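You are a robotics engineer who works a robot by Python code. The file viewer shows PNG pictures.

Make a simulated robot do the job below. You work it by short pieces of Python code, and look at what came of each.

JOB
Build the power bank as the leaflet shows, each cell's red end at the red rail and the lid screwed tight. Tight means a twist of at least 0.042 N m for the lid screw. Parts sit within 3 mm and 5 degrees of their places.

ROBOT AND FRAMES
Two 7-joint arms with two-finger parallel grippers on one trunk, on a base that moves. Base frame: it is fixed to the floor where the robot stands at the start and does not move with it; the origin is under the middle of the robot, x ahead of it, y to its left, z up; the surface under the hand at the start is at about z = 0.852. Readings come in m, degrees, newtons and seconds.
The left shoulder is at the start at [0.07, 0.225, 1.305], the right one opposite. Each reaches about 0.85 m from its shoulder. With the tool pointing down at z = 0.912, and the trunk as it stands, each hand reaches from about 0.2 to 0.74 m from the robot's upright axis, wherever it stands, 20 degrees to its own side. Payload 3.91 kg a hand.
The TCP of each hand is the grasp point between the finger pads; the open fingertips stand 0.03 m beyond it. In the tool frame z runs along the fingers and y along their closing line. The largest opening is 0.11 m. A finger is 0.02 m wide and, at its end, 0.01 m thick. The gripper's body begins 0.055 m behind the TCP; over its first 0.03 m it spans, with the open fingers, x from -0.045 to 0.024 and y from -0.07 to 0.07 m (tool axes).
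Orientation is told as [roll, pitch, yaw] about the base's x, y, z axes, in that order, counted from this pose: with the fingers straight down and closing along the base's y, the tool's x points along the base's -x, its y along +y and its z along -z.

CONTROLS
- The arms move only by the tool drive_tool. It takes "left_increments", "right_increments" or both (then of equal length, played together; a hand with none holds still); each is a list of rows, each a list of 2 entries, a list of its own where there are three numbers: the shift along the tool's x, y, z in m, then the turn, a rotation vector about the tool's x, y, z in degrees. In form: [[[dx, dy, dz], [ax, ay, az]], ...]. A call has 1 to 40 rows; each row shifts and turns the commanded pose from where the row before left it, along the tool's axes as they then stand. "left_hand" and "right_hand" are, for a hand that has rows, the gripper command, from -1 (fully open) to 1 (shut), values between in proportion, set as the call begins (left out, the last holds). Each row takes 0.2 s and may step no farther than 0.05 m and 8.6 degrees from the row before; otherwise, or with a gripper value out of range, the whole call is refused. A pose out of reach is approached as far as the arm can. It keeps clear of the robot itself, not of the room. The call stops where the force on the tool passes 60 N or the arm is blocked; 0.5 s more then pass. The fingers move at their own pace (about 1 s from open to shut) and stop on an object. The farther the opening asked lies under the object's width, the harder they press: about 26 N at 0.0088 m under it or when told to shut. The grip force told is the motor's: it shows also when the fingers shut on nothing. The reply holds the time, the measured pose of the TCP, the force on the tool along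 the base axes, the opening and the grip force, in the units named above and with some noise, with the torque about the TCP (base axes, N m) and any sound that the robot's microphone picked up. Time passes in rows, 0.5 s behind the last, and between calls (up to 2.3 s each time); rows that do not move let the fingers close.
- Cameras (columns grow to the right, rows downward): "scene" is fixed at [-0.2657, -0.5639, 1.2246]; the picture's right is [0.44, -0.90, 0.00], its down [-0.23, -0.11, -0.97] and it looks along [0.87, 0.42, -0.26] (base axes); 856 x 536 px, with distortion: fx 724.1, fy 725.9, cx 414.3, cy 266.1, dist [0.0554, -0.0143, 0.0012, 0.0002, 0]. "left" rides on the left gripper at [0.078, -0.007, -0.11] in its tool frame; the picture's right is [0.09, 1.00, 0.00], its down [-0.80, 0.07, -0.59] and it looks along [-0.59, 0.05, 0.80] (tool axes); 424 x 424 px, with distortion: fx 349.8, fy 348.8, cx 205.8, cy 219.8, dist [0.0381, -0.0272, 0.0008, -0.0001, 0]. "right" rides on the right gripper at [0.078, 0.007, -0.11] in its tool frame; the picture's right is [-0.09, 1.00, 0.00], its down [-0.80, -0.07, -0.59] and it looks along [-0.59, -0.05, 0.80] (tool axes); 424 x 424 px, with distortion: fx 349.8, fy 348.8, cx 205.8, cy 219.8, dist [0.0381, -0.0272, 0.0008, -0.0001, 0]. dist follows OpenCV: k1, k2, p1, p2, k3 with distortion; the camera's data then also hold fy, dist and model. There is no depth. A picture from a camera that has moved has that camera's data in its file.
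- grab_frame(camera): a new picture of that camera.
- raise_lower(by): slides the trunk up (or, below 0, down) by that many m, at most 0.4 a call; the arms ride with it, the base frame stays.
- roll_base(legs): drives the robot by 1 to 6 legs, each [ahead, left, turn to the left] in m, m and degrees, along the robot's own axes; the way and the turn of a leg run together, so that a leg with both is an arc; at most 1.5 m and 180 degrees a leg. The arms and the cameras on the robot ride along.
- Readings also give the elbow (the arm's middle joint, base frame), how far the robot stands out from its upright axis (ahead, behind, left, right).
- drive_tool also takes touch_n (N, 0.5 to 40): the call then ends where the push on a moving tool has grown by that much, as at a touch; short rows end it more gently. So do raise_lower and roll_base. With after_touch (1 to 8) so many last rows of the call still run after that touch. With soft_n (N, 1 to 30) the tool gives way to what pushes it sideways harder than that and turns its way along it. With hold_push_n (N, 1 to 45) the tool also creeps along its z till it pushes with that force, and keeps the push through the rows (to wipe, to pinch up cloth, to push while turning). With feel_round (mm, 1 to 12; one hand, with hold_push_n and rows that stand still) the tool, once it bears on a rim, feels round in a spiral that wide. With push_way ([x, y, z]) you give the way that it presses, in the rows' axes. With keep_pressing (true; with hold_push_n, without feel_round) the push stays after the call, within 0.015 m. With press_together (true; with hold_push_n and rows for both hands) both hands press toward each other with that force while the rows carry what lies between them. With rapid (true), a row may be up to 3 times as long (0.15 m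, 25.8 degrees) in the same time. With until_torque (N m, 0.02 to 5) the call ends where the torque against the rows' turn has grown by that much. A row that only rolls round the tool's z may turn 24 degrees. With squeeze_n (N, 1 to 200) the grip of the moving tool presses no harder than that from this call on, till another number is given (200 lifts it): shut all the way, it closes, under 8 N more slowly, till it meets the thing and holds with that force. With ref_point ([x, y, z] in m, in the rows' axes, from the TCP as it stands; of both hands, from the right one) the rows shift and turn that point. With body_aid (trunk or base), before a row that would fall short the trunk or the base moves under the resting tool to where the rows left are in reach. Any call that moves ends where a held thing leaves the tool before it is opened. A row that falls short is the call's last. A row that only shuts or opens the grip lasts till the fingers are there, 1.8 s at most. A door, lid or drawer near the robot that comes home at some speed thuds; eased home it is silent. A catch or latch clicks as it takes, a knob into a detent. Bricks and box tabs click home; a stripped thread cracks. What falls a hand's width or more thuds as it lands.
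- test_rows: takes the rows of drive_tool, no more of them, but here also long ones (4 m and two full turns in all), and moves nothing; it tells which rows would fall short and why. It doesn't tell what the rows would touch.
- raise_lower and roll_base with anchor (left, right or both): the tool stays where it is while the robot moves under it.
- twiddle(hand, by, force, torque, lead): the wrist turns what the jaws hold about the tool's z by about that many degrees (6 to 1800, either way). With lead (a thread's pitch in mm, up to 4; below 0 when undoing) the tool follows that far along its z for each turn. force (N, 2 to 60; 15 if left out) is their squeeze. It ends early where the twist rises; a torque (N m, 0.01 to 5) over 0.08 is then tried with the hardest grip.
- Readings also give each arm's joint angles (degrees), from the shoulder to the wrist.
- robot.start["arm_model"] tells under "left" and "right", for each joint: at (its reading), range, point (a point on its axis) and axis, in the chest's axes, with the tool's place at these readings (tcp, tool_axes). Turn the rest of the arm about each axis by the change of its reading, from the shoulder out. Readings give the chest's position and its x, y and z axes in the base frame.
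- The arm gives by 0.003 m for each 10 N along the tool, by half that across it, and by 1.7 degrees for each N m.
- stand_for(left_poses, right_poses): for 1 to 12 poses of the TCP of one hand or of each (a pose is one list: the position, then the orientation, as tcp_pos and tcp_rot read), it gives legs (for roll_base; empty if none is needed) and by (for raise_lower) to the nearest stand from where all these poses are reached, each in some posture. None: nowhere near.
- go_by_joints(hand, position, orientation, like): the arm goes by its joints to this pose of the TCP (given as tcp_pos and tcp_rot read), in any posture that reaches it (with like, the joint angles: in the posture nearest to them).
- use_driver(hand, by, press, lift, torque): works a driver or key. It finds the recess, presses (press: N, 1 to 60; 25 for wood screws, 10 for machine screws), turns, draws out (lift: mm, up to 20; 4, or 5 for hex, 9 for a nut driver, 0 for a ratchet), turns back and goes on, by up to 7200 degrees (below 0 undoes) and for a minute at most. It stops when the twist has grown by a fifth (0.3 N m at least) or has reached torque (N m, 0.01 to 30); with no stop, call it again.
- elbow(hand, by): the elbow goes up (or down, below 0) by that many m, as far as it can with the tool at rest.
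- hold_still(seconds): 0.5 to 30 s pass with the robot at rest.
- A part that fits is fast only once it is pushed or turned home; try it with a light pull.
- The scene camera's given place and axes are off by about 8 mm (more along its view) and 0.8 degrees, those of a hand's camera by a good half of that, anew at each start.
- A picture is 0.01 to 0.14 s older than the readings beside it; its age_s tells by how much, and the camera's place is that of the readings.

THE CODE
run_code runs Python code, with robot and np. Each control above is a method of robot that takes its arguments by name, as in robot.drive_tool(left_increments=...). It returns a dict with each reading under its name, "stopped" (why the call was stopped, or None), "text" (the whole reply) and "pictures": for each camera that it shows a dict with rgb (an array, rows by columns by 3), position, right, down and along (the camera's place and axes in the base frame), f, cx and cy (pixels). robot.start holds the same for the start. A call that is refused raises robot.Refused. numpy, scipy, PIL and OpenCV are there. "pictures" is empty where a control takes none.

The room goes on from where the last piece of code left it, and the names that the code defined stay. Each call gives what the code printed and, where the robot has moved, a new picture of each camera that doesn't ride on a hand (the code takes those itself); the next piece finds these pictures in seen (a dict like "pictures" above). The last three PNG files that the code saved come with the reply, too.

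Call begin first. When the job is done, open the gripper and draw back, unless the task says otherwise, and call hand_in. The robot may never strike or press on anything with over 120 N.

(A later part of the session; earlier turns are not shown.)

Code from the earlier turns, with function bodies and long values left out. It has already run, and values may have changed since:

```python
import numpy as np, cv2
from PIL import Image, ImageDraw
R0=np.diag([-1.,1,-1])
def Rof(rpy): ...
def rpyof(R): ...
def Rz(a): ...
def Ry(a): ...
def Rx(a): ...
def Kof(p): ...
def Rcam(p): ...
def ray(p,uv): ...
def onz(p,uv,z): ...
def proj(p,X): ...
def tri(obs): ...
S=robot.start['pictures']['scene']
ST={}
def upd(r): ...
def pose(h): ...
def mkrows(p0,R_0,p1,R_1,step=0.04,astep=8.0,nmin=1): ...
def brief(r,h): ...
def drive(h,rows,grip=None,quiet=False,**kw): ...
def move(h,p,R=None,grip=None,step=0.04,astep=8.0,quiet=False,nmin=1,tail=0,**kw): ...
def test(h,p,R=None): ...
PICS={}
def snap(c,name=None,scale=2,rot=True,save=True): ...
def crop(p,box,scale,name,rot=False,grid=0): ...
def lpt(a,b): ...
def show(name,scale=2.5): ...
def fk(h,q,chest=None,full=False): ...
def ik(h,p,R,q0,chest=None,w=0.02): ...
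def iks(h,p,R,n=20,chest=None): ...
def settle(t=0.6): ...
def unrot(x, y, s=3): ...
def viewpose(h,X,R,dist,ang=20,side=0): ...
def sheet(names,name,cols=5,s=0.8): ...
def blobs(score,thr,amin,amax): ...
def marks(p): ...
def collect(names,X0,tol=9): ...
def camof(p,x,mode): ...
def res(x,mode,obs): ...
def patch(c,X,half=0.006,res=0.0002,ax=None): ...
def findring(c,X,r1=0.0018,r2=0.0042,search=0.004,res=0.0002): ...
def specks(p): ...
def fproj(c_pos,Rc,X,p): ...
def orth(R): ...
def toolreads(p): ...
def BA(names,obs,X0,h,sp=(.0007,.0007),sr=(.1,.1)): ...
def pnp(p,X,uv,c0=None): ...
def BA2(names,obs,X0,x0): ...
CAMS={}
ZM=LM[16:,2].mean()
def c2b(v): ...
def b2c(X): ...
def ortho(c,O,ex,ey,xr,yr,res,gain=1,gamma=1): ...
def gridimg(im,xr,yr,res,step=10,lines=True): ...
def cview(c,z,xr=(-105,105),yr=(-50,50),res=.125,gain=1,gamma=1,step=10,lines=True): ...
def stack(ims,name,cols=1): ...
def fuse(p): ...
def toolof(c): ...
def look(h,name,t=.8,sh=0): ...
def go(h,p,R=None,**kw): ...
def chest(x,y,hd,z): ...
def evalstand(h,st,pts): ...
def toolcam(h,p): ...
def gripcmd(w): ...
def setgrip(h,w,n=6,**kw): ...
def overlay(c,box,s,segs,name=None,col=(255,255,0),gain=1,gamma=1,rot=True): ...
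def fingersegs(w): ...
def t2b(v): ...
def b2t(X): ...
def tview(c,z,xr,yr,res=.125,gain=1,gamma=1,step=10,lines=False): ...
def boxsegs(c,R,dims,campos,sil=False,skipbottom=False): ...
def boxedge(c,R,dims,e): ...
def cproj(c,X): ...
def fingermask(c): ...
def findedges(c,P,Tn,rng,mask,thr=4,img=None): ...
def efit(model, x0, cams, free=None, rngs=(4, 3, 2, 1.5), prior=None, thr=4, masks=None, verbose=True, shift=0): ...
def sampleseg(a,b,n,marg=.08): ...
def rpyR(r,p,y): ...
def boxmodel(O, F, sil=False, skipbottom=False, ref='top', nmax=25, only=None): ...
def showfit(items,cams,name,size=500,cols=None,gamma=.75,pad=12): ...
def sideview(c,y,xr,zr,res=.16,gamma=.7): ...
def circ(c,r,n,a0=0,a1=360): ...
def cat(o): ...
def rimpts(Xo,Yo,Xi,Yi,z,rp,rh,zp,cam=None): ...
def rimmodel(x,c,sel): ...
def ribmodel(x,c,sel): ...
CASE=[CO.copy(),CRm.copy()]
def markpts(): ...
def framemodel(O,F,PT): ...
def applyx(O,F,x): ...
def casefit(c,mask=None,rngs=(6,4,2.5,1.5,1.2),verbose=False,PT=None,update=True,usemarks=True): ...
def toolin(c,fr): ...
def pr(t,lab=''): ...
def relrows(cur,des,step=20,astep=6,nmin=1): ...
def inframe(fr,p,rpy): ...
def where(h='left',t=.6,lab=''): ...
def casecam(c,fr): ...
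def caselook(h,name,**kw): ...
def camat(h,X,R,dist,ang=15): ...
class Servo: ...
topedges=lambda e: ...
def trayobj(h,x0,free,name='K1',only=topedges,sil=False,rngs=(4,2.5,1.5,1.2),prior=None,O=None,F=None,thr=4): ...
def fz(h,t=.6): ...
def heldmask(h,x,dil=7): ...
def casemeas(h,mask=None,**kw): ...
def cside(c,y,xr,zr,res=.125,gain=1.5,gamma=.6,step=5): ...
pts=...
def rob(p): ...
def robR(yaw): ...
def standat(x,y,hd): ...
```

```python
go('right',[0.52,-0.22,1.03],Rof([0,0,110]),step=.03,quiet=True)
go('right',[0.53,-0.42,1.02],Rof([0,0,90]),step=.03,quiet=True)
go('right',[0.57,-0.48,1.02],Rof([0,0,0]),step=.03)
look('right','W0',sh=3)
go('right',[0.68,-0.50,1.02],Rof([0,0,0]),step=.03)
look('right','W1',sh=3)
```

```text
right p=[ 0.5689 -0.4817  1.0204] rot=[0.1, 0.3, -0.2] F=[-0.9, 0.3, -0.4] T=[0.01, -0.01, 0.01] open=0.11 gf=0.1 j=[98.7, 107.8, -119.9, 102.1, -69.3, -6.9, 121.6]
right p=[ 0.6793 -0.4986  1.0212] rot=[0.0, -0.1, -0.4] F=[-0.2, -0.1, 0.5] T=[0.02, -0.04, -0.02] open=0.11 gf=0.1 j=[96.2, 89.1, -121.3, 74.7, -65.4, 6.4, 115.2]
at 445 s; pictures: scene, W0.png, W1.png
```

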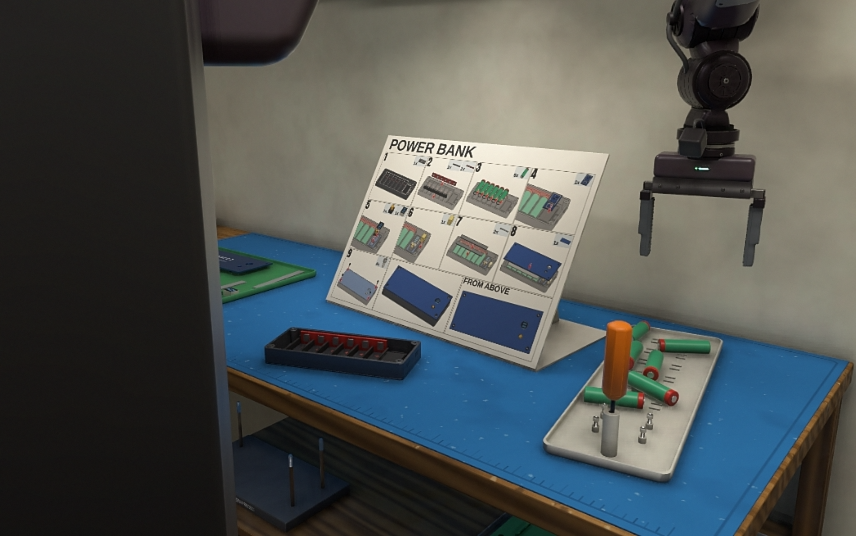

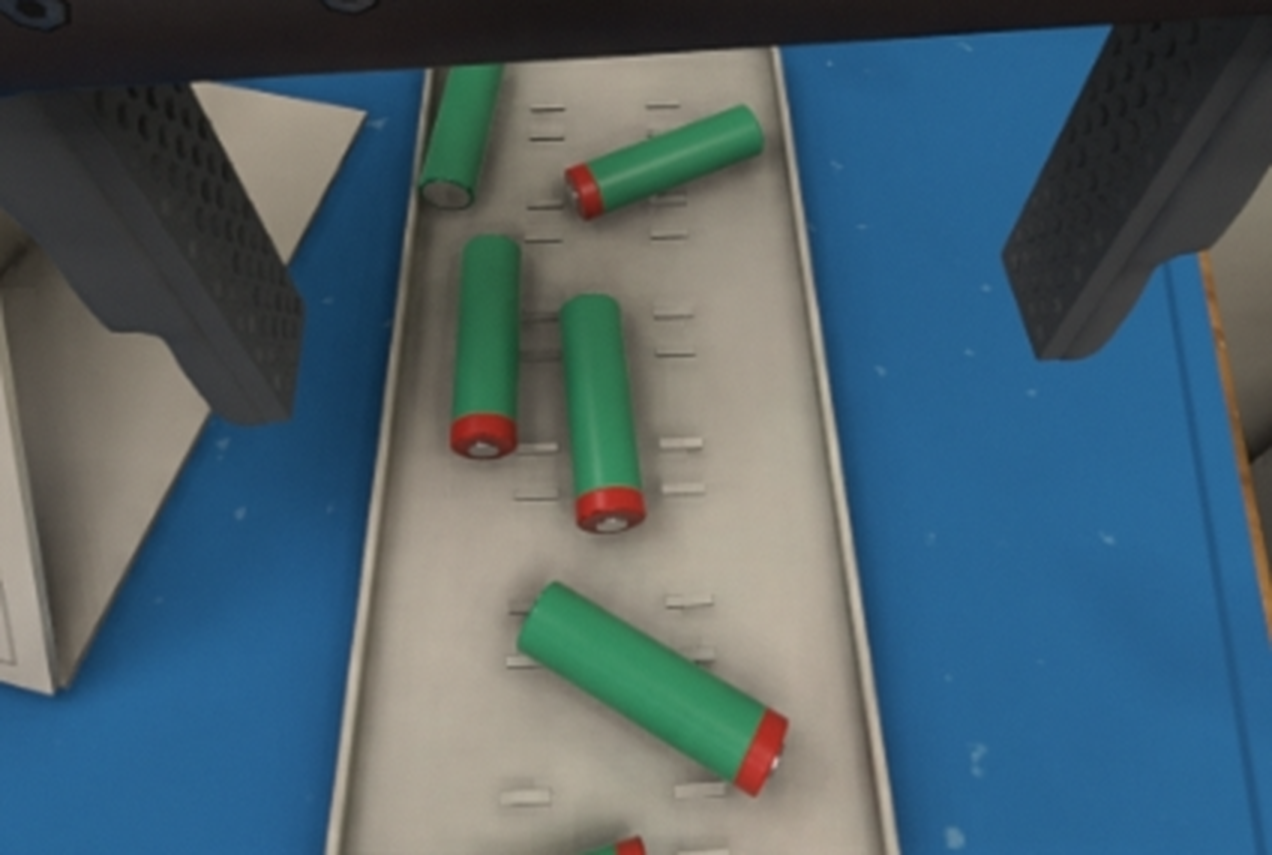

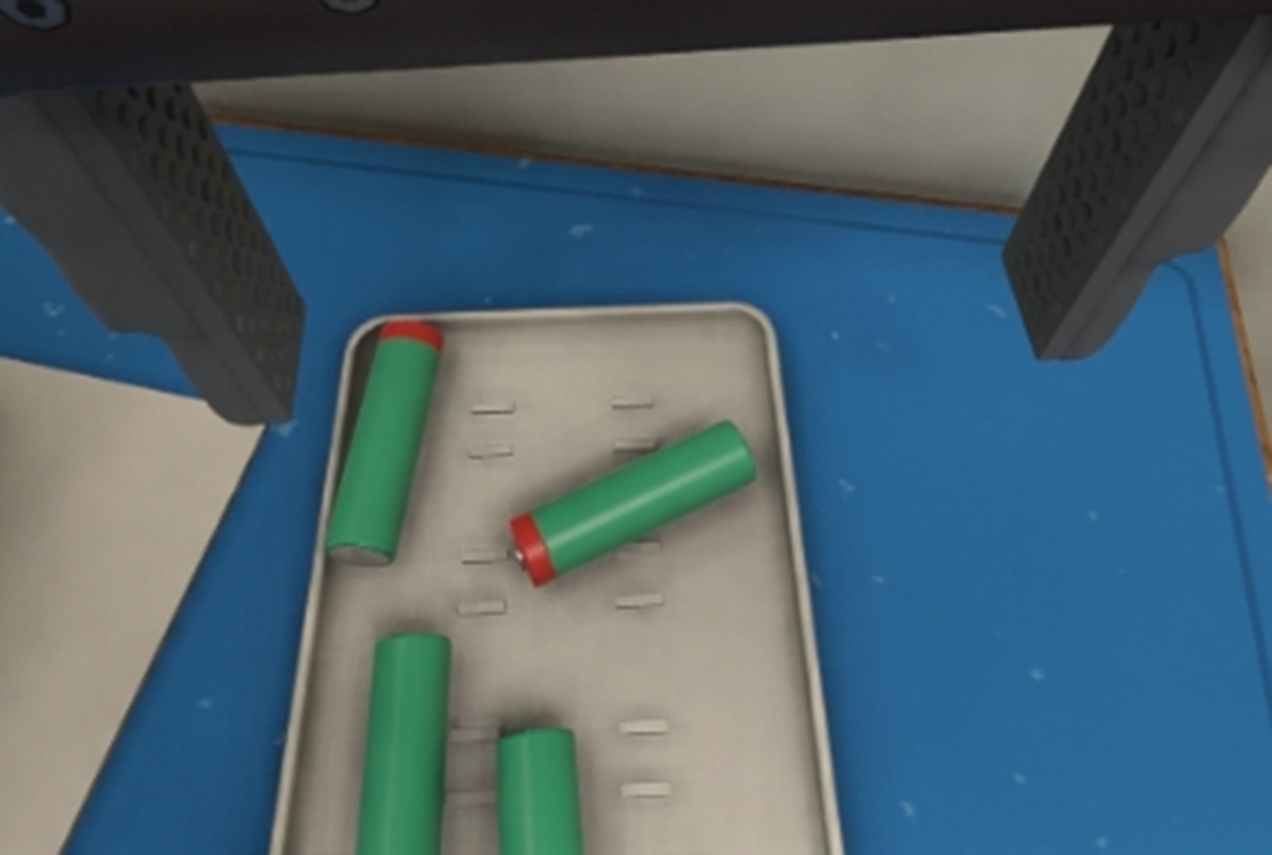

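```python
go('right',[0.66,-0.51,0.99],Rof([0,0,40]),step=.03,quiet=True);look('right','W2')
go('right',[0.56,-0.48,0.98],Rof([0,0,80]),step=.03,quiet=True);look('right','W3')
go('right',[0.52,-0.47,1.03],Rof([0,0,170]),step=.03,quiet=True);look('right','W4')
go('right',[0.47,-0.46,1.04],Rof([0,0,180]),step=.03);look('right','W5')
stack([Image.fromarray(PICS[n]['rgb'][:285]).rotate(180).resize((742,499),Image.LANCZOS) for n in('W2','W3','W4','W5')],'a',2)
```

```text
right p=[ 0.4687 -0.4607  1.0383] rot=[0.0, 0.2, 179.7] F=[0.8, -0.8, -0.9] T=[-0.03, 0.02, -0.02] open=0.11 gf=0.0 j=[75.9, 118.9, -106.3, 125.4, -62.0, -10.6, -49.0]
at 455 s; pictures: scene, a.png
```

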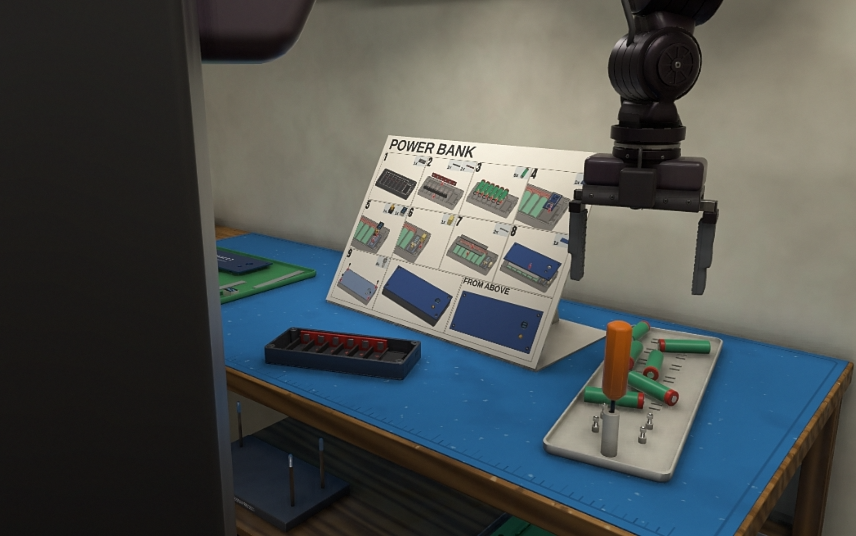

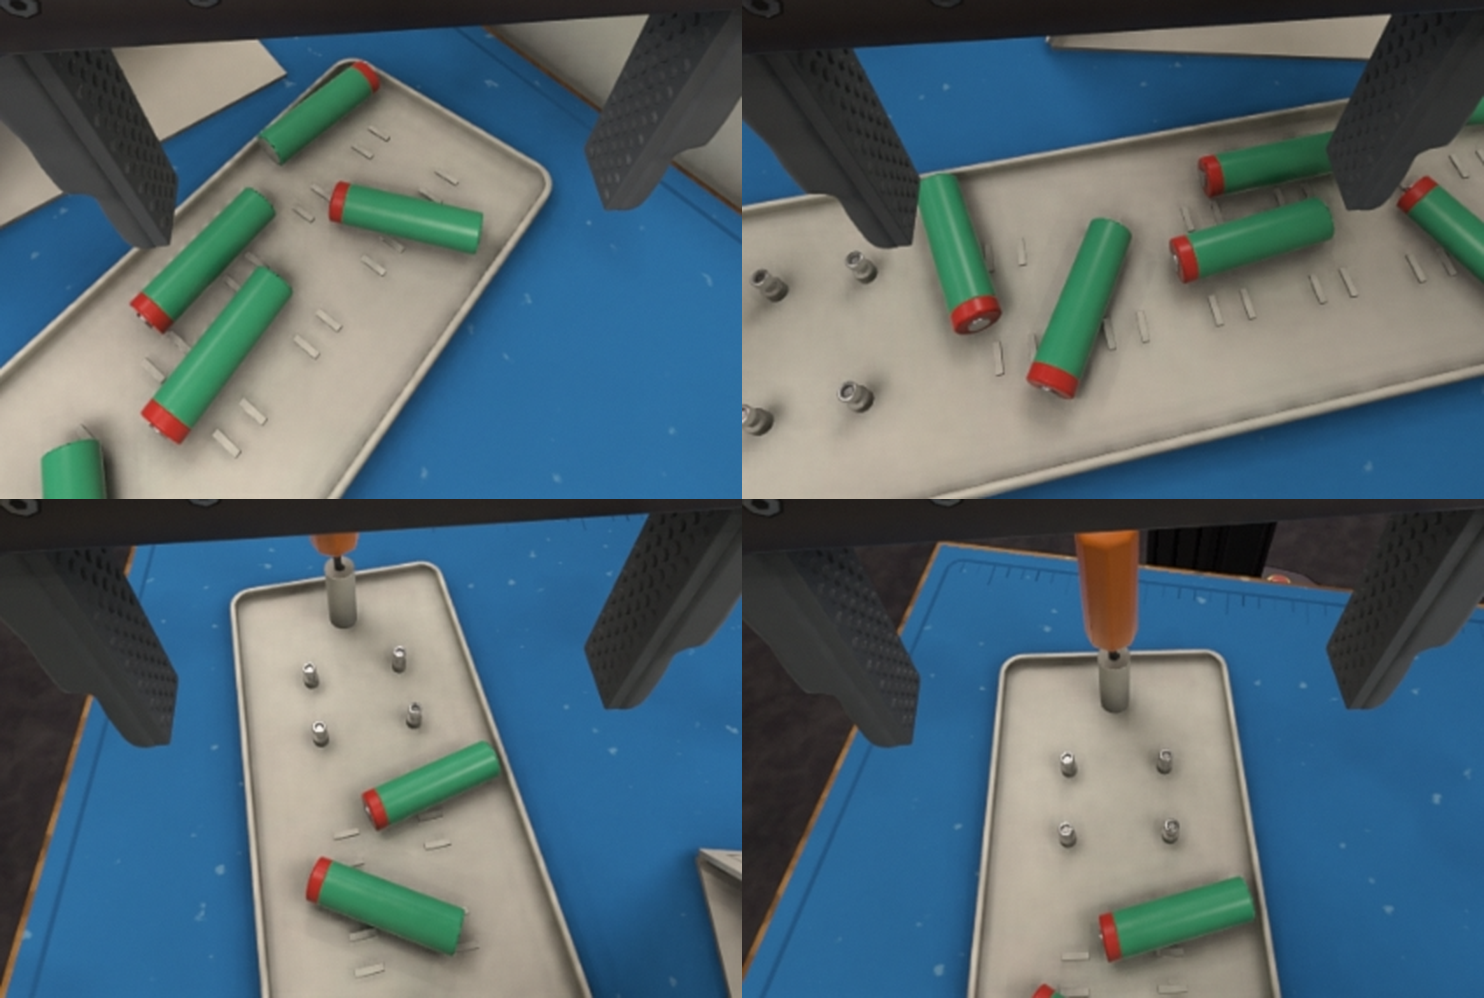

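```python
src8=r'''
def cylmodel(O,F,band=True,ends=True):
    # x: cx,cy,cz,roll(unused),pitch,yaw,L,r,bandlen ; +x axis points to the red end
    def m(x,c,sel):
        R=F@rpyR(0,x[4],x[5]);a=R[:,0];cen=O+F@x[:3]/1000;L=x[6]/1000;r=x[7]/1000
        v=np.array(c['position'])-cen;t=v@a;w=v-t*a;D=np.linalg.norm(w);e1=w/D;e2=np.cross(a,e1);th=np.arccos(r/D);o=[]
        if sel is None: sel=(t>L/2+.01,t<-L/2-.01)
        for s in(1,-1):
            off=r*(np.cos(th)*e1+s*np.sin(th)*e2);o.append(sampleseg(cen+off-a*L/2,cen+off+a*L/2,20,.04))
        def arc(pos,a0,a1,n):
            an=np.radians(np.linspace(a0,a1,n))[:,None];return cen+a*pos+r*(np.cos(an)*e1+np.sin(an)*e2),-np.sin(an)*e1+np.cos(an)*e2
        if ends:
            for s,vis in zip((1,-1),sel):
                o.append(arc(s*L/2,110,250,10) if vis else arc(s*L/2,-65,65,10))
        if band: o.append(arc(L/2-x[8]/1000,-60,60,10))
        P,T=cat(o);return P,T,sel
    return m
BO=np.array([0,0,ZM]);BF=np.eye(3)
cm=cylmodel(BO,BF)
'''
open('h8.py','w').write(src8);exec(src8)
def cellinit(c,red,other,z=.865):
    a,b=onz(c,[red,other],z);m=(a+b)/2;return np.array([m[0]*1000,m[1]*1000,(z-ZM)*1000,0,0,np.degrees(np.arctan2(a[1]-b[1],a[0]-b[0])),65,9,6])
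W0,W1,W5=CAMS['W0'],CAMS['W1'],CAMS['W5']
cells={'a':(cellinit(W5,unrot(1105-742,938-499,1.75),unrot(1250-742,900-499,1.75)),['W3','W4','W5']),
'b':(cellinit(W0,unrot(770,757),unrot(535,615)),['W0','W3','W4']),
'c':(cellinit(W0,unrot(611,517),unrot(588,310)),['W0','W2','W3']),
'd':(cellinit(W0,unrot(483,445),unrot(492,250)),['W0','W2','W1']),
'e':(cellinit(W1,unrot(522,553),unrot(742,450)),['W0','W1','W2']),
'f':(cellinit(W1,unrot(412,335),unrot(360,553)),['W1','W2'])}
CELL={}
for k,(x0,ns) in cells.items():
    print(k,x0.round(1));CELL[k]=efit(cm,x0,[CAMS[n] for n in ns],free=[0,1,2,4,5,6,7,8],rngs=(6,4,2.5,1.5),prior=[5,5,3,1,3,5,3,1,2],shift=.1)
showfit([(cm,x) for x in CELL.values()],[CAMS['W0'],CAMS['W2']],'a',700,pad=5,gamma=1)
```

```text
a [ 500.5 -440.    12.9    0.     0.   -81.9   65.     9.     6. ]
efit [ 499.93 -439.62   12.58    0.     -0.79  -80.54   67.01    8.71    5.89] n 218 med px 0.13 shift [[-0.01, -0.0, 0.01], [-0.02, -0.14, 0.01], [0.46, 0.11, -0.02]]
b [ 544.6 -476.2   12.9    0.     0.  -124.1   65.     9.     6. ]
efit [ 544.41 -475.77   13.26    0.      0.74 -124.38   63.53    8.95    5.71] n 227 med px 0.12 shift [[-0.05, 0.88, -0.0], [0.2, 0.0, 0.03], [-0.01, -0.02, -0.03]]
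c [ 615.8 -468.7   12.9    0.     0.  -177.5   65.     9.     6. ]
efit [ 614.72 -468.77   15.03    0.      0.09 -177.93   62.84    8.79    5.71] n 227 med px 0.12 shift [[0.25, 0.03, 0.02], [-0.0, -0.26, -0.04], [-0.06, 0.02, 0.01]]
d [ 639.  -438.1   12.9    0.     0.   177.9   65.     9.     6. ]
efit [ 638.95 -436.84   12.74    0.      0.03  178.04   63.72    8.9     5.78] n 193 med px 0.11 shift [[0.02, 1.11, 0.04], [0.56, -0.03, -0.01], [-0.05, 0.01, -0.03]]
e [ 700.7 -494.4   12.9    0.     0.   110.1   65.     9.     6. ]
efit [ 700.66 -493.95   12.55    0.     -0.01  110.61   63.62    8.91    5.84] n 227 med px 0.09 shift [[-0.0, 1.24, 0.02], [-0.03, -0.02, -0.01], [0.46, 0.01, -0.01]]
f [ 724.9 -428.9   12.9    0.     0.    -9.6   65.     9.     6. ]
efit [ 724.71 -427.72   13.83    0.     -1.61  -10.39   63.74   10.35    7.02] n 153 med px 0.26 shift [[-0.08, 0.02, -0.02], [0.08, -0.02, 0.02]]
at 455 s; pictures: a.png
```

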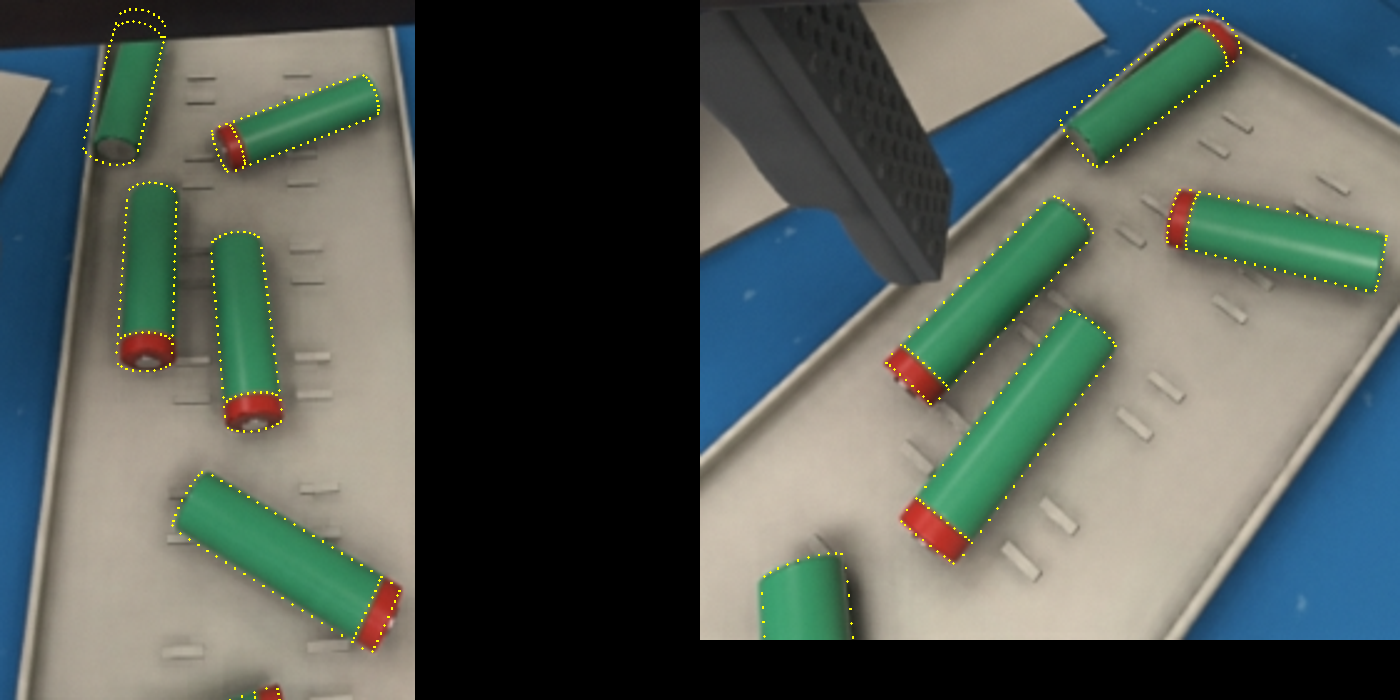

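```python
for n in('L4','L8','L11','L3','L7','P8_0'): CAMS[n]=fuse(PICS[n])
print('leaflet TR',tri([(CAMS['L4'],unrot(942,114)),(S,(608.5,154))]))
print('BR',tri([(W0,unrot(52,693)),(CAMS['W3'],unrot(1049-742,42,1.75)),(CAMS['W4'],unrot(700,851-499,1.75))]))
print('edge pts',onz(CAMS['L4'],unrot(942,114),1.114))
print('stand corner',onz(W0,unrot(365,112),.853))
W4=CAMS['W4']
for a,b in[((1068,760),(309,670)),((1165,756),(399,654)),((1067,829),(319,728)),((1171,826),(414,711))]:
    print('screw',tri([(W5,unrot(a[0]-742,a[1]-499,1.75)),(W4,unrot(b[0],b[1]-499,1.75))]))
print('stand top',tri([(W5,unrot(1114-742,657-499,1.75)),(W4,unrot(340,567-499,1.75))]))
print('stand foot',onz(W5,unrot(1115-742,700-499,1.75),.8556))
print('rim',onz(W1,[unrot(345,355),unrot(300,640),unrot(500,315),unrot(780,400)],.861))
for yaw in(8.6,188.6):
    for X in(-70,40):
        q,e,m=ik('right',c2b([X,0,42]),Rof([0,0,yaw]),[80,35,-110,80,-60,0,160-yaw],w=.2);print(yaw,X,q.round(0),round(e,3))
```

```text
leaflet TR (array([ 0.6905, -0.3753,  1.1191]), [array([0. , 3.8]), array([-0.3,  1.8])])
BR (array([ 0.5581, -0.3325,  0.8561]), [array([0.8, 0.9]), array([ 0.5, -0.4]), array([ 0.5, -0.2])])
edge pts [ 0.7085 -0.3852  1.114 ]
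stand corner [ 0.7408 -0.3934  0.853 ]
screw (array([ 0.4267, -0.4841,  0.8678]), [array([0., 0.]), array([-0., -0.])])
screw (array([ 0.4287, -0.4361,  0.8668]), [array([-0.4, -0.2]), array([0.4, 0.1])])
screw (array([ 0.4591, -0.4858,  0.8651]), [array([-0.1, -0. ]), array([0.1, 0. ])])
screw (array([ 0.4618, -0.4376,  0.8639]), [array([-0.3, -0.1]), array([0.3, 0.1])])
stand top (array([ 0.3925, -0.4582,  0.9042]), [array([-0.3, -0.1]), array([0.3, 0.1])])
stand foot [ 0.3892 -0.458   0.8556]
rim [[ 0.7534 -0.4144  0.861 ]
 [ 0.6753 -0.4097  0.861 ]
 [ 0.7625 -0.4592  0.861 ]
 [ 0.7271 -0.5378  0.861 ]]
8.6 -70 [ 48.  24. -71.  68. -73. -34. 151.] 0.003
8.6 40 [ 46.  44. -76.  86. -67. -29. 151.] 0.002
188.6 -70 [  66.   24. -102.   71.  -62.  -14.  -14.] 0.001
188.6 40 [ 60.  44. -97.  88. -60. -20. -21.] 0.001
at 455 s; pictures: none, as the robot has not moved
```

```python
def chroma(c):
    im=c['rgb'].astype(np.float32);s=im.sum(2,keepdims=True)+30
    return np.concatenate([(im[...,1:2]-im[...,0:1])/s*400,(im[...,1:2]-im[...,2:3])/s*300,im.mean(2,keepdims=True)*.25],2)
def withimg(c,f):
    q=dict(c);q['rgb']=f(c);return q
def cellmeas(k,h='right'):
    def meas():
        c=look(h,'K1');x0=CELL[k].copy()
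        x=efit(cm,x0,[withimg(c,chroma)],free=[0,1,2,5],rngs=(5,3,2,1.5),prior=[3,3,.4,1,1,3,1,1,1],verbose=False,masks=[fingermask(c)])
        meas.x=x;meas.c=c;CELL[k][[0,1,5]]=x[[0,1,5]];print('  cell',x[[0,1,2,5]].round(2),'n',efit.n,'med',round(efit.med,2),end=' ')
        return toolin(c,applyx(BO,BF,[x[0],x[1],x[2],0,0,x[5]]))
    return meas
for k in CELL: CELL[k][[4,6,7,8]]=[0,63.7,8.95,5.8]
for k in 'adef': CELL[k][2]=12.6
def cellframe(k): x=CELL[k];return applyx(BO,BF,[x[0],x[1],x[2],0,0,x[5]])
go('right',[0.52,-0.45,1.03],Rof([0,0,100]),grip=gripcmd(.028),step=.03,quiet=True)
go('right',*inframe(cellframe('a'),[0,0,62],[0,0,180]),step=.02)
mc=cellmeas('a');sv=Servo('right',mc);RC=Rof([0,0,180])
sv.path([[0,0,56],[0,0,50],[0,0,44]],RC)
showfit([(cm,mc.x)],[mc.c],'a',600,pad=40,gamma=1)
overlay(toolcam('right',mc.c),(120,130,300,260),5,fingersegs(ST['right_opening']),name='b',gamma=.8)
```

```text
right p=[ 0.5013 -0.4407  0.9254] rot=[-0.1, -0.2, 99.6] F=[0.5, -0.8, -0.7] T=[-0.01, -0.02, 0.01] open=0.0282 gf=0.1 j=[72.8, 96.0, -123.9, 107.3, -39.7, -11.6, 33.4]
  cell [ 498.34 -439.93   12.75  -81.5 ] n 25 med 0.13 seen [ 0.29  1.47 61.27] [  -0.09   -0.15 -178.95] est [ 0.29  1.47 61.27] [  -0.09   -0.15 -178.95]
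  cell [ 499.04 -440.29   14.39  -80.73] n 24 med 0.14 seen [-0.78 -0.03 54.64] [ -0.04   0.09 178.97] est [-0.39 -0.01 55.32] [ -0.02   0.05 179.48]
  cell [ 498.59 -439.47   12.56  -81.41] n 25 med 0.14 seen [ 0.16 -0.09 51.39] [   0.02    0.07 -179.87] est [ 0.05 -0.03 50.46] [   0.01    0.02 -179.96]
  cell [ 498.56 -441.52   12.77  -81.12] n 24 med 0.14 seen [-1.59  0.09 44.19] [  0.05   0.06 179.86] est [-0.4   0.02 44.05] [  0.01   0.02 179.96]
at 465 s; pictures: scene, a.png, b.png
```

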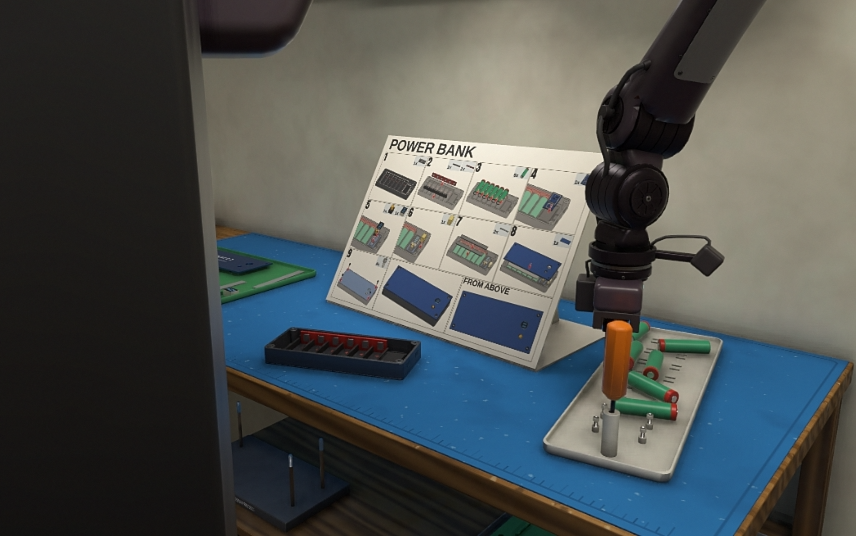

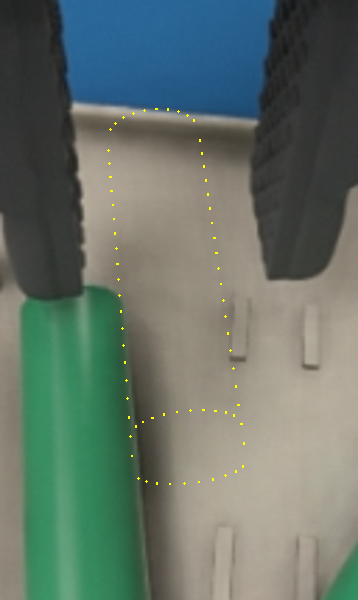

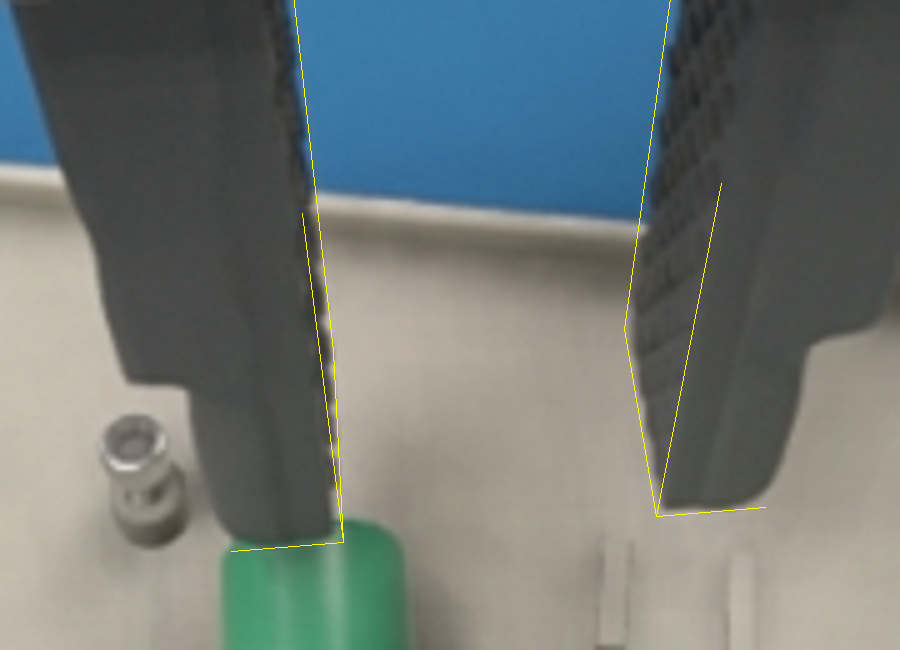

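```python
go('right',[0.51,-0.47,1.0],Rof([0,0,99]),grip=-1,step=.02,quiet=True)
c=look('right','W6',sh=2.5)
showfit([(cm,x) for x in CELL.values()],[c],'a',800,pad=60,gamma=1)
a=seen['scene']['rgb'] if 'scene' in seen else None
```

```text
at 468 s; pictures: scene, W6.png, a.png
```

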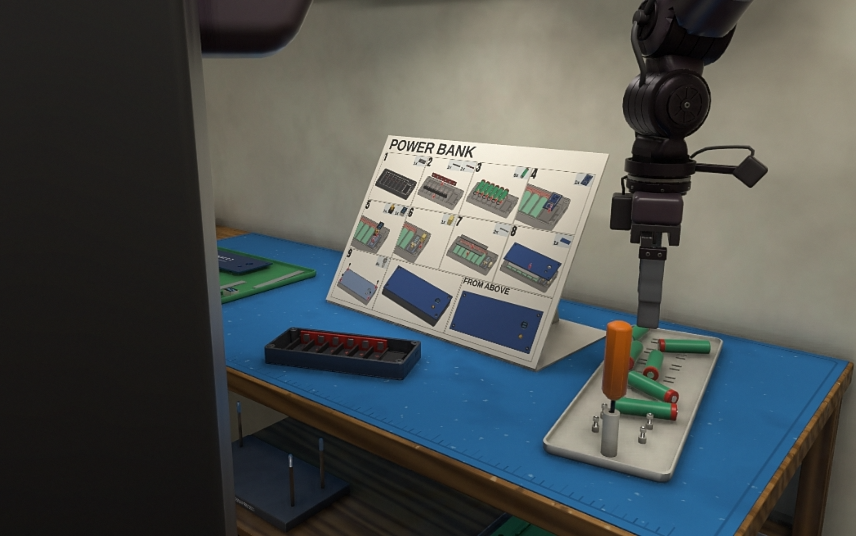

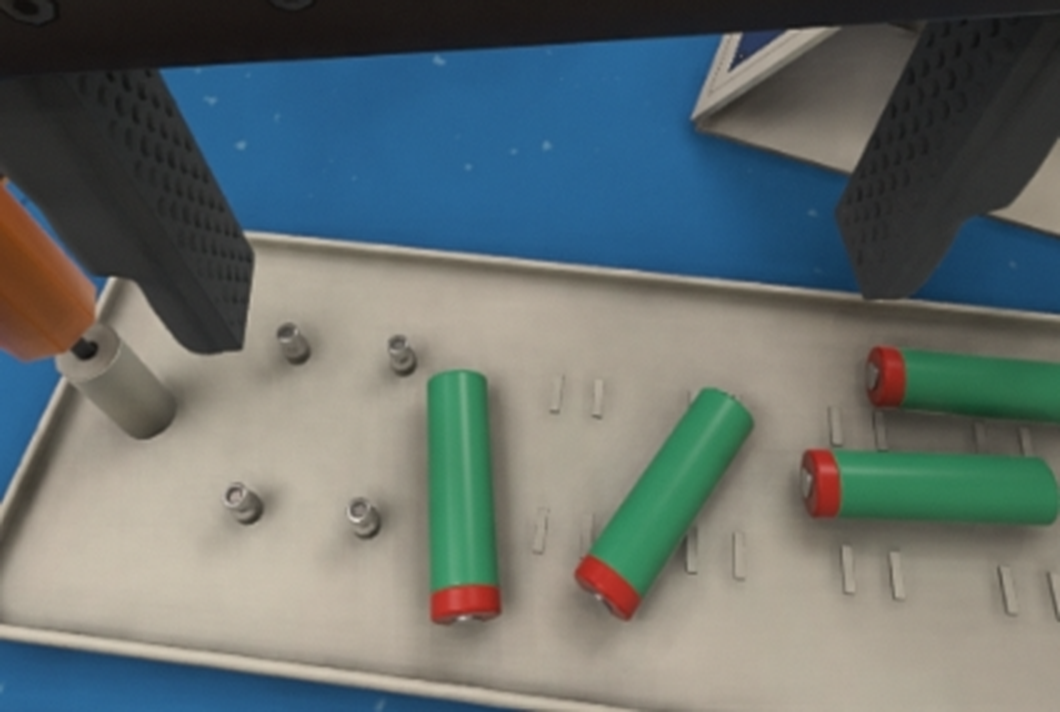

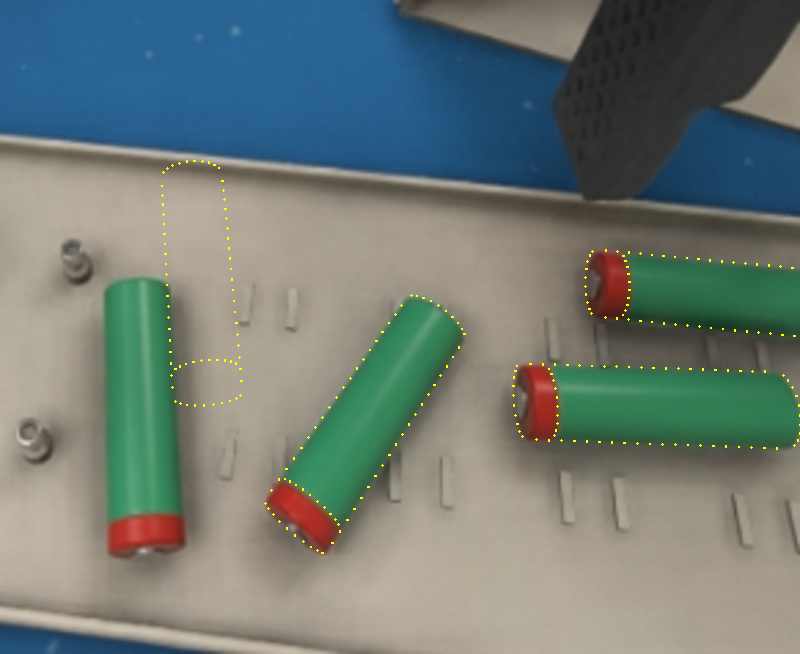

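```python
c=CAMS['W6']
x0=cellinit(c,unrot(466,610,2.5),unrot(457,385,2.5));x0[[2,6,7,8]]=[12.6,63.7,8.95,5.8]
CELL['a']=efit(cm,x0,[withimg(c,chroma)],free=[0,1,5],rngs=(6,4,2,1.5))
obsS=[[(W5,unrot(1068-742,760-499,1.75)),(W4,unrot(309,670-499,1.75)),(c,unrot(236,494,2.5))],
[(W5,unrot(1165-742,756-499,1.75)),(W4,unrot(399,654-499,1.75)),(c,unrot(288,331,2.5))],
[(W5,unrot(1067-742,829-499,1.75)),(W4,unrot(319,728-499,1.75)),(c,unrot(360,510,2.5))],
[(W5,unrot(1171-742,826-499,1.75)),(W4,unrot(414,711-499,1.75)),(c,unrot(399,343,2.5))]]
SCR=[]
fr=cellframe('a')
for o in obsS:
    X,e=tri(o);SCR.append(X);print(X,e,fr[1].T@(X-fr[0])*1000)
```

```text
efit [ 487.1  -477.91   12.6     0.      0.    -80.82   63.7     8.95    5.8 ] n 70 med px 0.47
[ 0.4269 -0.484   0.8685] [array([-0.1,  0.2]), array([-0.1,  0.3]), array([-0.5, -0.5])] [ -3.5929 -60.4132   3.859 ]
[ 0.43   -0.4364  0.8703] [array([-0.5, -0.1]), array([0.2, 0.8]), array([-0.7, -0.8])] [-50.0904 -49.7106   5.5982]
[ 0.4606 -0.4858  0.8683] [array([ 0.1, -0.6]), array([-0.1,  0.2]), array([0.4, 0. ])] [  3.5196 -27.4166   3.6875]
[ 0.4641 -0.4383  0.8705] [array([-0.4, -0.6]), array([-0.1,  1. ]), array([-0.3, -0.8])] [-42.7538 -16.3965   5.7976]
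at 468 s; pictures: none, as the robot has not moved
```

```python
def cellmeas(k,h='right',f=None,nmin=45):
    def meas():
        c=look(h,'K1');x0=CELL[k].copy()
        x=efit(cm,x0,[withimg(c,f) if f else c],free=[0,1,2,5],rngs=(5,3,2,1.5),prior=[3,3,.3,1,1,3,1,1,1],verbose=False,masks=[fingermask(c)],thr=6)
        meas.x=x;meas.c=c;print('  cell',x[[0,1,2,5]].round(2),'n',efit.n,'med',round(efit.med,2),end=' ')
        if efit.n<nmin or efit.med>.6 or np.linalg.norm(x[:2]-x0[:2])>4:
            showfit([(cm,x)],[c],'a',700,pad=80,gamma=1);raise RuntimeError('bad cell fit')
        CELL[k][[0,1,5]]=x[[0,1,5]]
        return toolin(c,applyx(BO,BF,[x[0],x[1],x[2],0,0,x[5]]))
    return meas
def pre_cell(k,yaw,phi,w,f=None,x=0,z0=75):
    T=Rx(phi);R=T@Rof([0,0,yaw]);fr=cellframe(k)
    go('right',fr[0]+fr[1]@T@np.array([x,0,z0])/1000,fr[1]@R,grip=gripcmd(.04),step=.02,quiet=True)
    mc=cellmeas(k,f=f);sv=Servo('right',mc)
    sv.path([T@[x,0,z] for z in(60,53,47)],R)
    setgrip('right',w,n=3,quiet=True)
    return sv,mc,T,R
sv,mc,T,R=pre_cell('a',180,-6,.0225)
showfit([(cm,mc.x)],[mc.c],'a',600,pad=40,gamma=1)
```

```text
cell [ 486.86 -478.02   12.4   -80.57] n 74 med 0.17 seen [ 0.64  7.29 75.11] [  5.73   0.08 179.57] est [ 0.64  7.29 75.11] [  5.73   0.08 179.57]
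  cell [ 487.51 -477.8    12.22  -80.29] n 74 med 0.27 seen [ 0.29  6.91 58.33] [  5.88   0.06 179.79] est [ 0.15  6.59 59.  ] [  5.94   0.03 179.89]
  cell [ 487.5  -477.6    11.67  -80.39] n 74 med 0.26 seen [ 0.27  5.85 52.89] [   6.28    0.15 -179.9 ] est [ 0.09  5.64 52.77] [   6.09    0.05 -179.97]
  cell [ 486.87 -477.24   12.44  -80.4 ] n 74 med 0.23 seen [-0.32  4.5  46.92] [   6.28    0.19 -179.79] est [-0.08  4.81 46.79] [   6.07    0.05 -179.95]
at 475 s; pictures: scene, a.png
```

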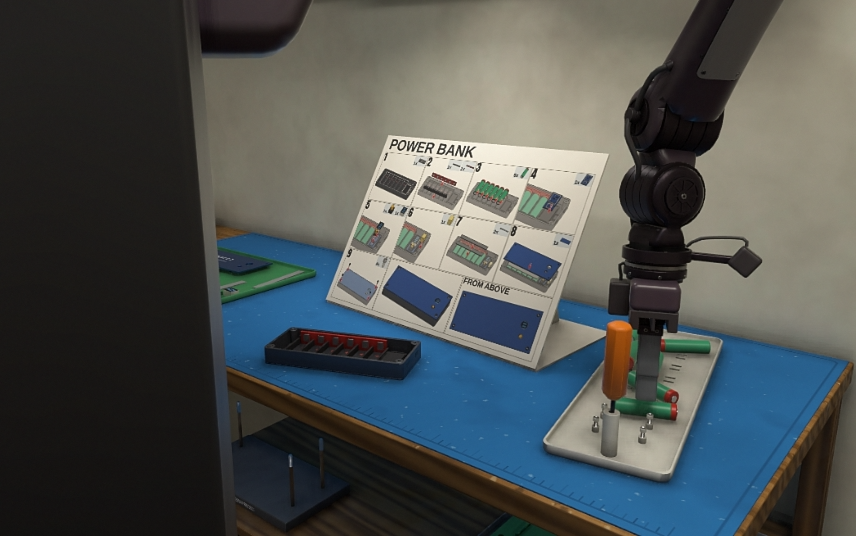

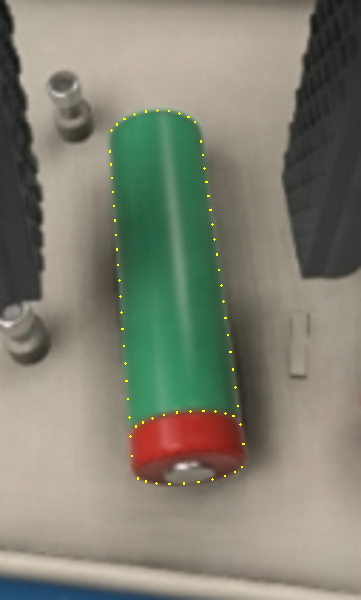

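```python
hcm=cylmodel(np.zeros(3),R0)
def grab_cell(sv,T,R,z=27.2,x=0):
    r=sv.to(T@[x,0,38],R,step=5,touch_n=4)
    if r.get('stopped'): raise RuntimeError('touch')
    sv.see()
    r=sv.to(T@[x,0,z],R,step=4,touch_n=4)
    if r.get('stopped'): raise RuntimeError('touch')
    cur=sv.see();pin=R0@cur[1].T@(-cur[0]);print('cell in level tool frame',pin)
    r=setgrip('right',None,n=4)
    drive('right',[[[0,0,-.004],[0,0,0]]]*3+[[[0,0,-.012],[0,0,0]]]*3)
    return pin
def cellinhand(pin,yaw,f=None):
    c=look('right','H3');tc=toolcam('right',c)
    x=efit(hcm,[pin[0],0,pin[2],0,0,yaw,63.7,8.95,5.8],[withimg(tc,f) if f else tc],free=[0,1,2,5],rngs=(4,2.5,1.5),prior=[2,1,.3,1,1,1,1,1,1],masks=[fingermask(c)],thr=6)
    showfit([(hcm,x)],[tc],'a',500,pad=25,gamma=1);return x
pin=grab_cell(sv,T,R)
xc=cellinhand(pin,180)
```

```text
cell [ 487.53 -477.58   11.83  -80.42] n 74 med 0.27 seen [-0.14  4.03 38.19] [   5.89    0.   -179.78] est [-0.03  3.98 37.87] [   5.98    0.   -179.96]
  cell [ 487.29 -477.78   12.37  -80.46] n 74 med 0.3 seen [-0.39  2.82 26.62] [   5.91   -0.02 -179.81] est [-0.08  2.84 26.96] [   5.98   -0.   -179.96]
cell in level tool frame [ -0.3914   0.0656 -26.7668]
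right p=[ 0.4901 -0.4777  0.8901] rot=[6.0, 0.0, 99.8] F=[0.0, -0.7, -0.4] T=[0.01, -0.02, -0.01] open=0.0168 gf=25.5 j=[64.1, 90.4, -123.0, 97.7, -36.2, -3.3, 32.0]
right p=[ 0.4957 -0.4763  0.9387] rot=[6.0, 0.0, 99.8] F=[-0.1, -0.2, 0.1] T=[-0.04, 0.03, 0.04] open=0.0168 gf=26.0 j=[67.2, 98.6, -116.1, 104.2, -46.6, -4.4, 30.0]
efit [  0.29   0.01 -26.65   0.     0.   179.69  63.7    8.95   5.8 ] n 49 med px 0.2
at 483 s; pictures: scene, a.png
```

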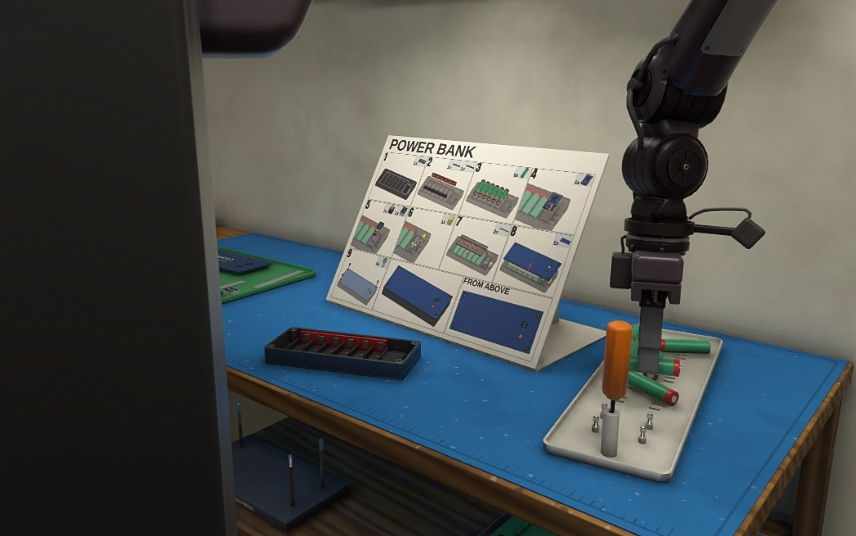

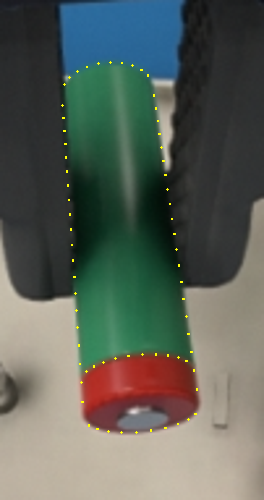

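```python
def tocase(X,Y,yawc,z=95):
    P,Rt=pose('right');go('right',[min(P[0],.50),P[1] if P[0]<.51 else -.47,1.0],Rof([0,0,rpyof(Rt)[2]]),step=.025,quiet=True)
    go('right',[0.48,-0.30,1.0],Rof([0,0,140 if yawc<0 else 30]),step=.025,quiet=True)
    go('right',*inframe(CASE,[X,Y,z],[0,0,yawc]),step=.025,quiet=True)
def cellmask(x):
    return heldmask('right',[x[0],x[1],x[2]+9,0,0,0,68,18,18])
def cellinhand(pin,yaw,f=None,name='b'):
    c=look('right','H3');tc=toolcam('right',c);m=np.zeros((424,424),bool);m[258:]=1
    fm=fingermask(c);inner=np.zeros((424,424),np.uint8)
    cv2.fillConvexPoly(inner,cv2.convexHull(np.round(cproj(tc,[[a,b,.027+d] for a in(-.04,-.022) for b in(-.006,.006) for d in(-.01,0)])).astype(np.int32)),1)
    x=efit(hcm,[pin[0],0,pin[2],0,0,yaw,63.7,8.95,5.8],[withimg(tc,f) if f else tc],free=[0,1,2,5],rngs=(4,2.5,1.5),prior=[2,1,.3,1,1,1,1,1,1],masks=[fm&(inner==0)],thr=6)
    showfit([(hcm,x)],[tc],name,450,pad=25,gamma=1);return x
BAY=[-69.72+22*i for i in range(6)]
go('right',[0.5,-0.46,1.0],Rof([0,0,100]),step=.025,quiet=True)
go('right',[0.48,-0.30,1.0],Rof([0,0,140]),step=.025,quiet=True)
xc=cellinhand(pin,180)
go('right',*inframe(CASE,[BAY[0],0,95],[0,0,-90]),step=.025,quiet=True)
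RP=Rof([0,0,-90]);Y=-0.65+xc[0]
sv=Servo('right',casemeas('right',cellmask(xc)))
sv.path([[BAY[0],Y,z] for z in(80,72,66,61)],RP)
show('K1',2.5)
```

```text
efit [  0.4    0.04 -26.81   0.     0.   179.73  63.7    8.95   5.8 ] n 49 med px 0.11
  case [-0.4 -0.6 -0.4] -0.23 n 101 med 0.15 F [0.02, 0.29, -0.49] seen [-69.05  -1.11  96.03] [  0.03   0.01 -89.65] est [-69.05  -1.11  96.03] [  0.03   0.01 -89.65]
  case [ 0.6 -0.7 -0.4] -0.18 n 94 med 0.15 F [-0.06, 0.05, -0.6] seen [-69.47  -0.41  79.99] [  0.12   0.01 -90.16] est [-69.6   -0.33  79.99] [  0.06   0.   -90.08]
  case [0.1 0.1 0.2] -0.18 n 91 med 0.2 F [-0.03, 0.04, -0.55] seen [-70.33  -0.36  72.57] [  0.15   0.   -90.15] est [-69.92  -0.28  72.19] [  0.05   0.   -90.05]
  case [0.3 0.3 0.6] -0.14 n 88 med 0.18 F [0.05, 0.03, -0.08] seen [-70.26   0.13  65.04] [  0.11  -0.05 -90.18] est [-69.85  -0.15  65.76] [  0.03  -0.01 -90.04]
  case [ 0.2 -0.1 -0.5] -0.2 n 87 med 0.17 F [-0.1, 0.01, -0.2] seen [-69.77   0.4   61.3 ] [  0.14   0.03 -90.17] est [-69.73  -0.12  61.06] [  0.03   0.01 -90.03]
at 497 s; pictures: scene, b.png, K1.png
```

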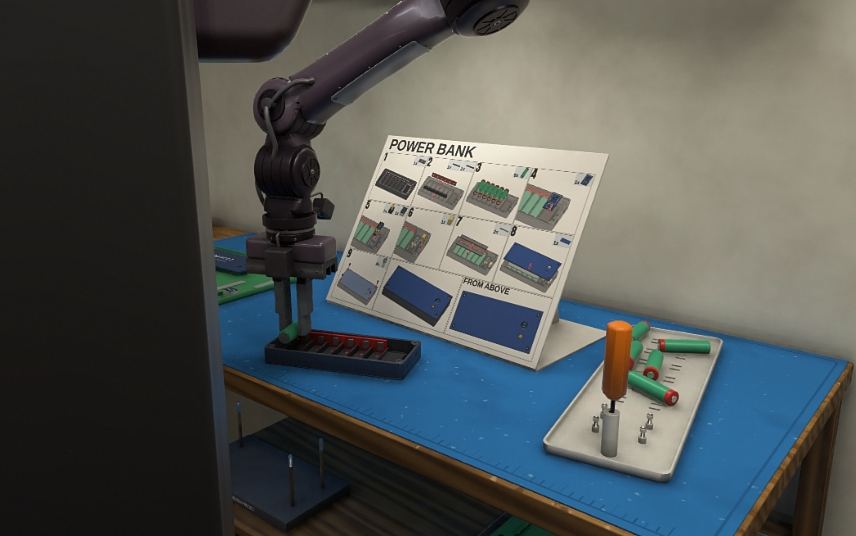

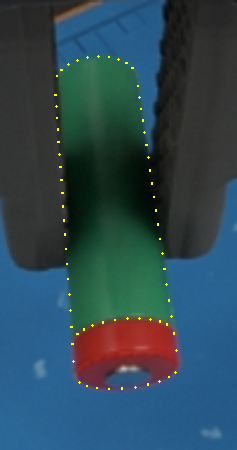

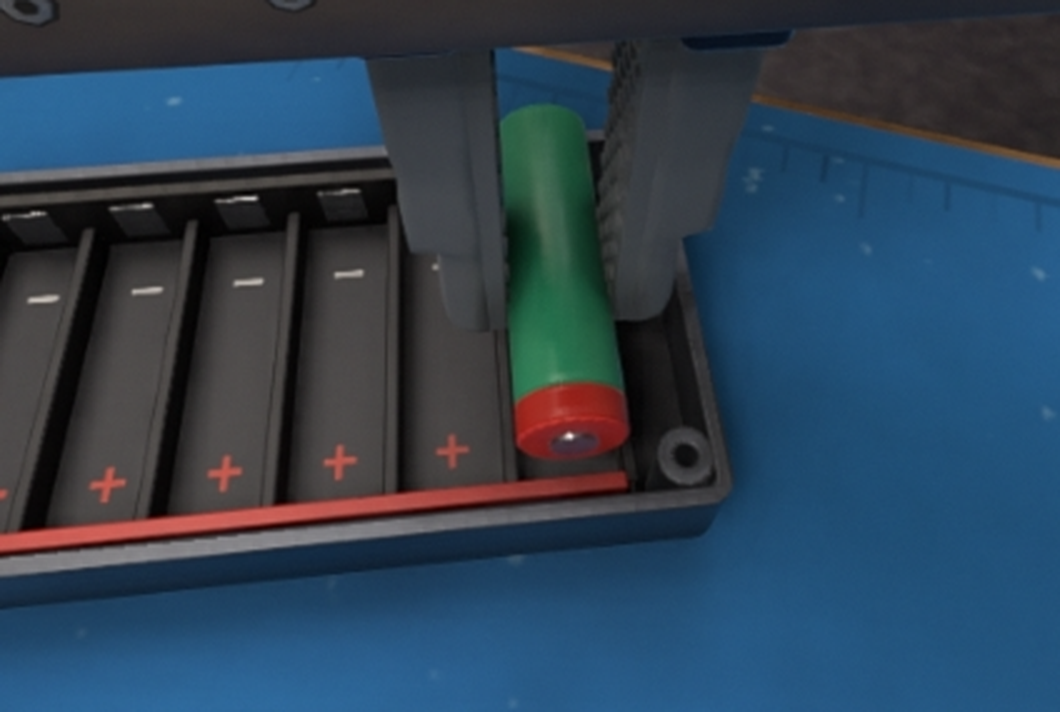

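```python
for z in(55,51,47,44,41.5):
    r=sv.to([BAY[0],Y,z],RP,step=1.5,touch_n=3.5);sv.see()
    if r.get('stopped'): break
crop(PICS['K1'],(110,50,290,260),4,'a',rot=True)
```

```text
case [ 0.2  0.3 -0. ] -0.21 n 86 med 0.16 F [0.16, 0.1, -0.63] seen [-69.54   0.28  54.3 ] [  0.16  -0.02 -90.13] est [-69.68  -0.14  54.86] [  0.03  -0.   -90.03]
  case [ 0.1  0.4 -0.6] -0.24 n 81 med 0.26 F [0.12, -0.04, -0.7] seen [-70.32   0.16  50.26] [  0.13   0.   -90.13] est [-69.84  -0.17  50.85] [  0.03   0.   -90.03]
  case [-0.9  0.3 -0.1] -0.23 n 79 med 0.18 F [-0.17, -0.04, 0.01] seen [-69.96   0.28  46.61] [ -0.24   0.08 -89.83] est [-69.77  -0.14  46.92] [ -0.05   0.02 -89.97]
  case [-1.1  0.1 -0.6] -0.16 n 82 med 0.27 F [-0.2, -0.01, -0.22] seen [-70.04   0.27  43.52] [ -0.28   0.08 -89.88] est [-69.78  -0.14  43.9 ] [ -0.06   0.02 -89.98]
  case [ 0.4  0.6 -0. ] -0.14 n 81 med 0.24 F [-0.04, -0.2, -0.18] seen [-70.09  -0.41  41.34] [ -0.27   0.07 -89.87] est [-69.79  -0.28  41.47] [ -0.05   0.01 -89.97]
at 507 s; pictures: scene, a.png
```

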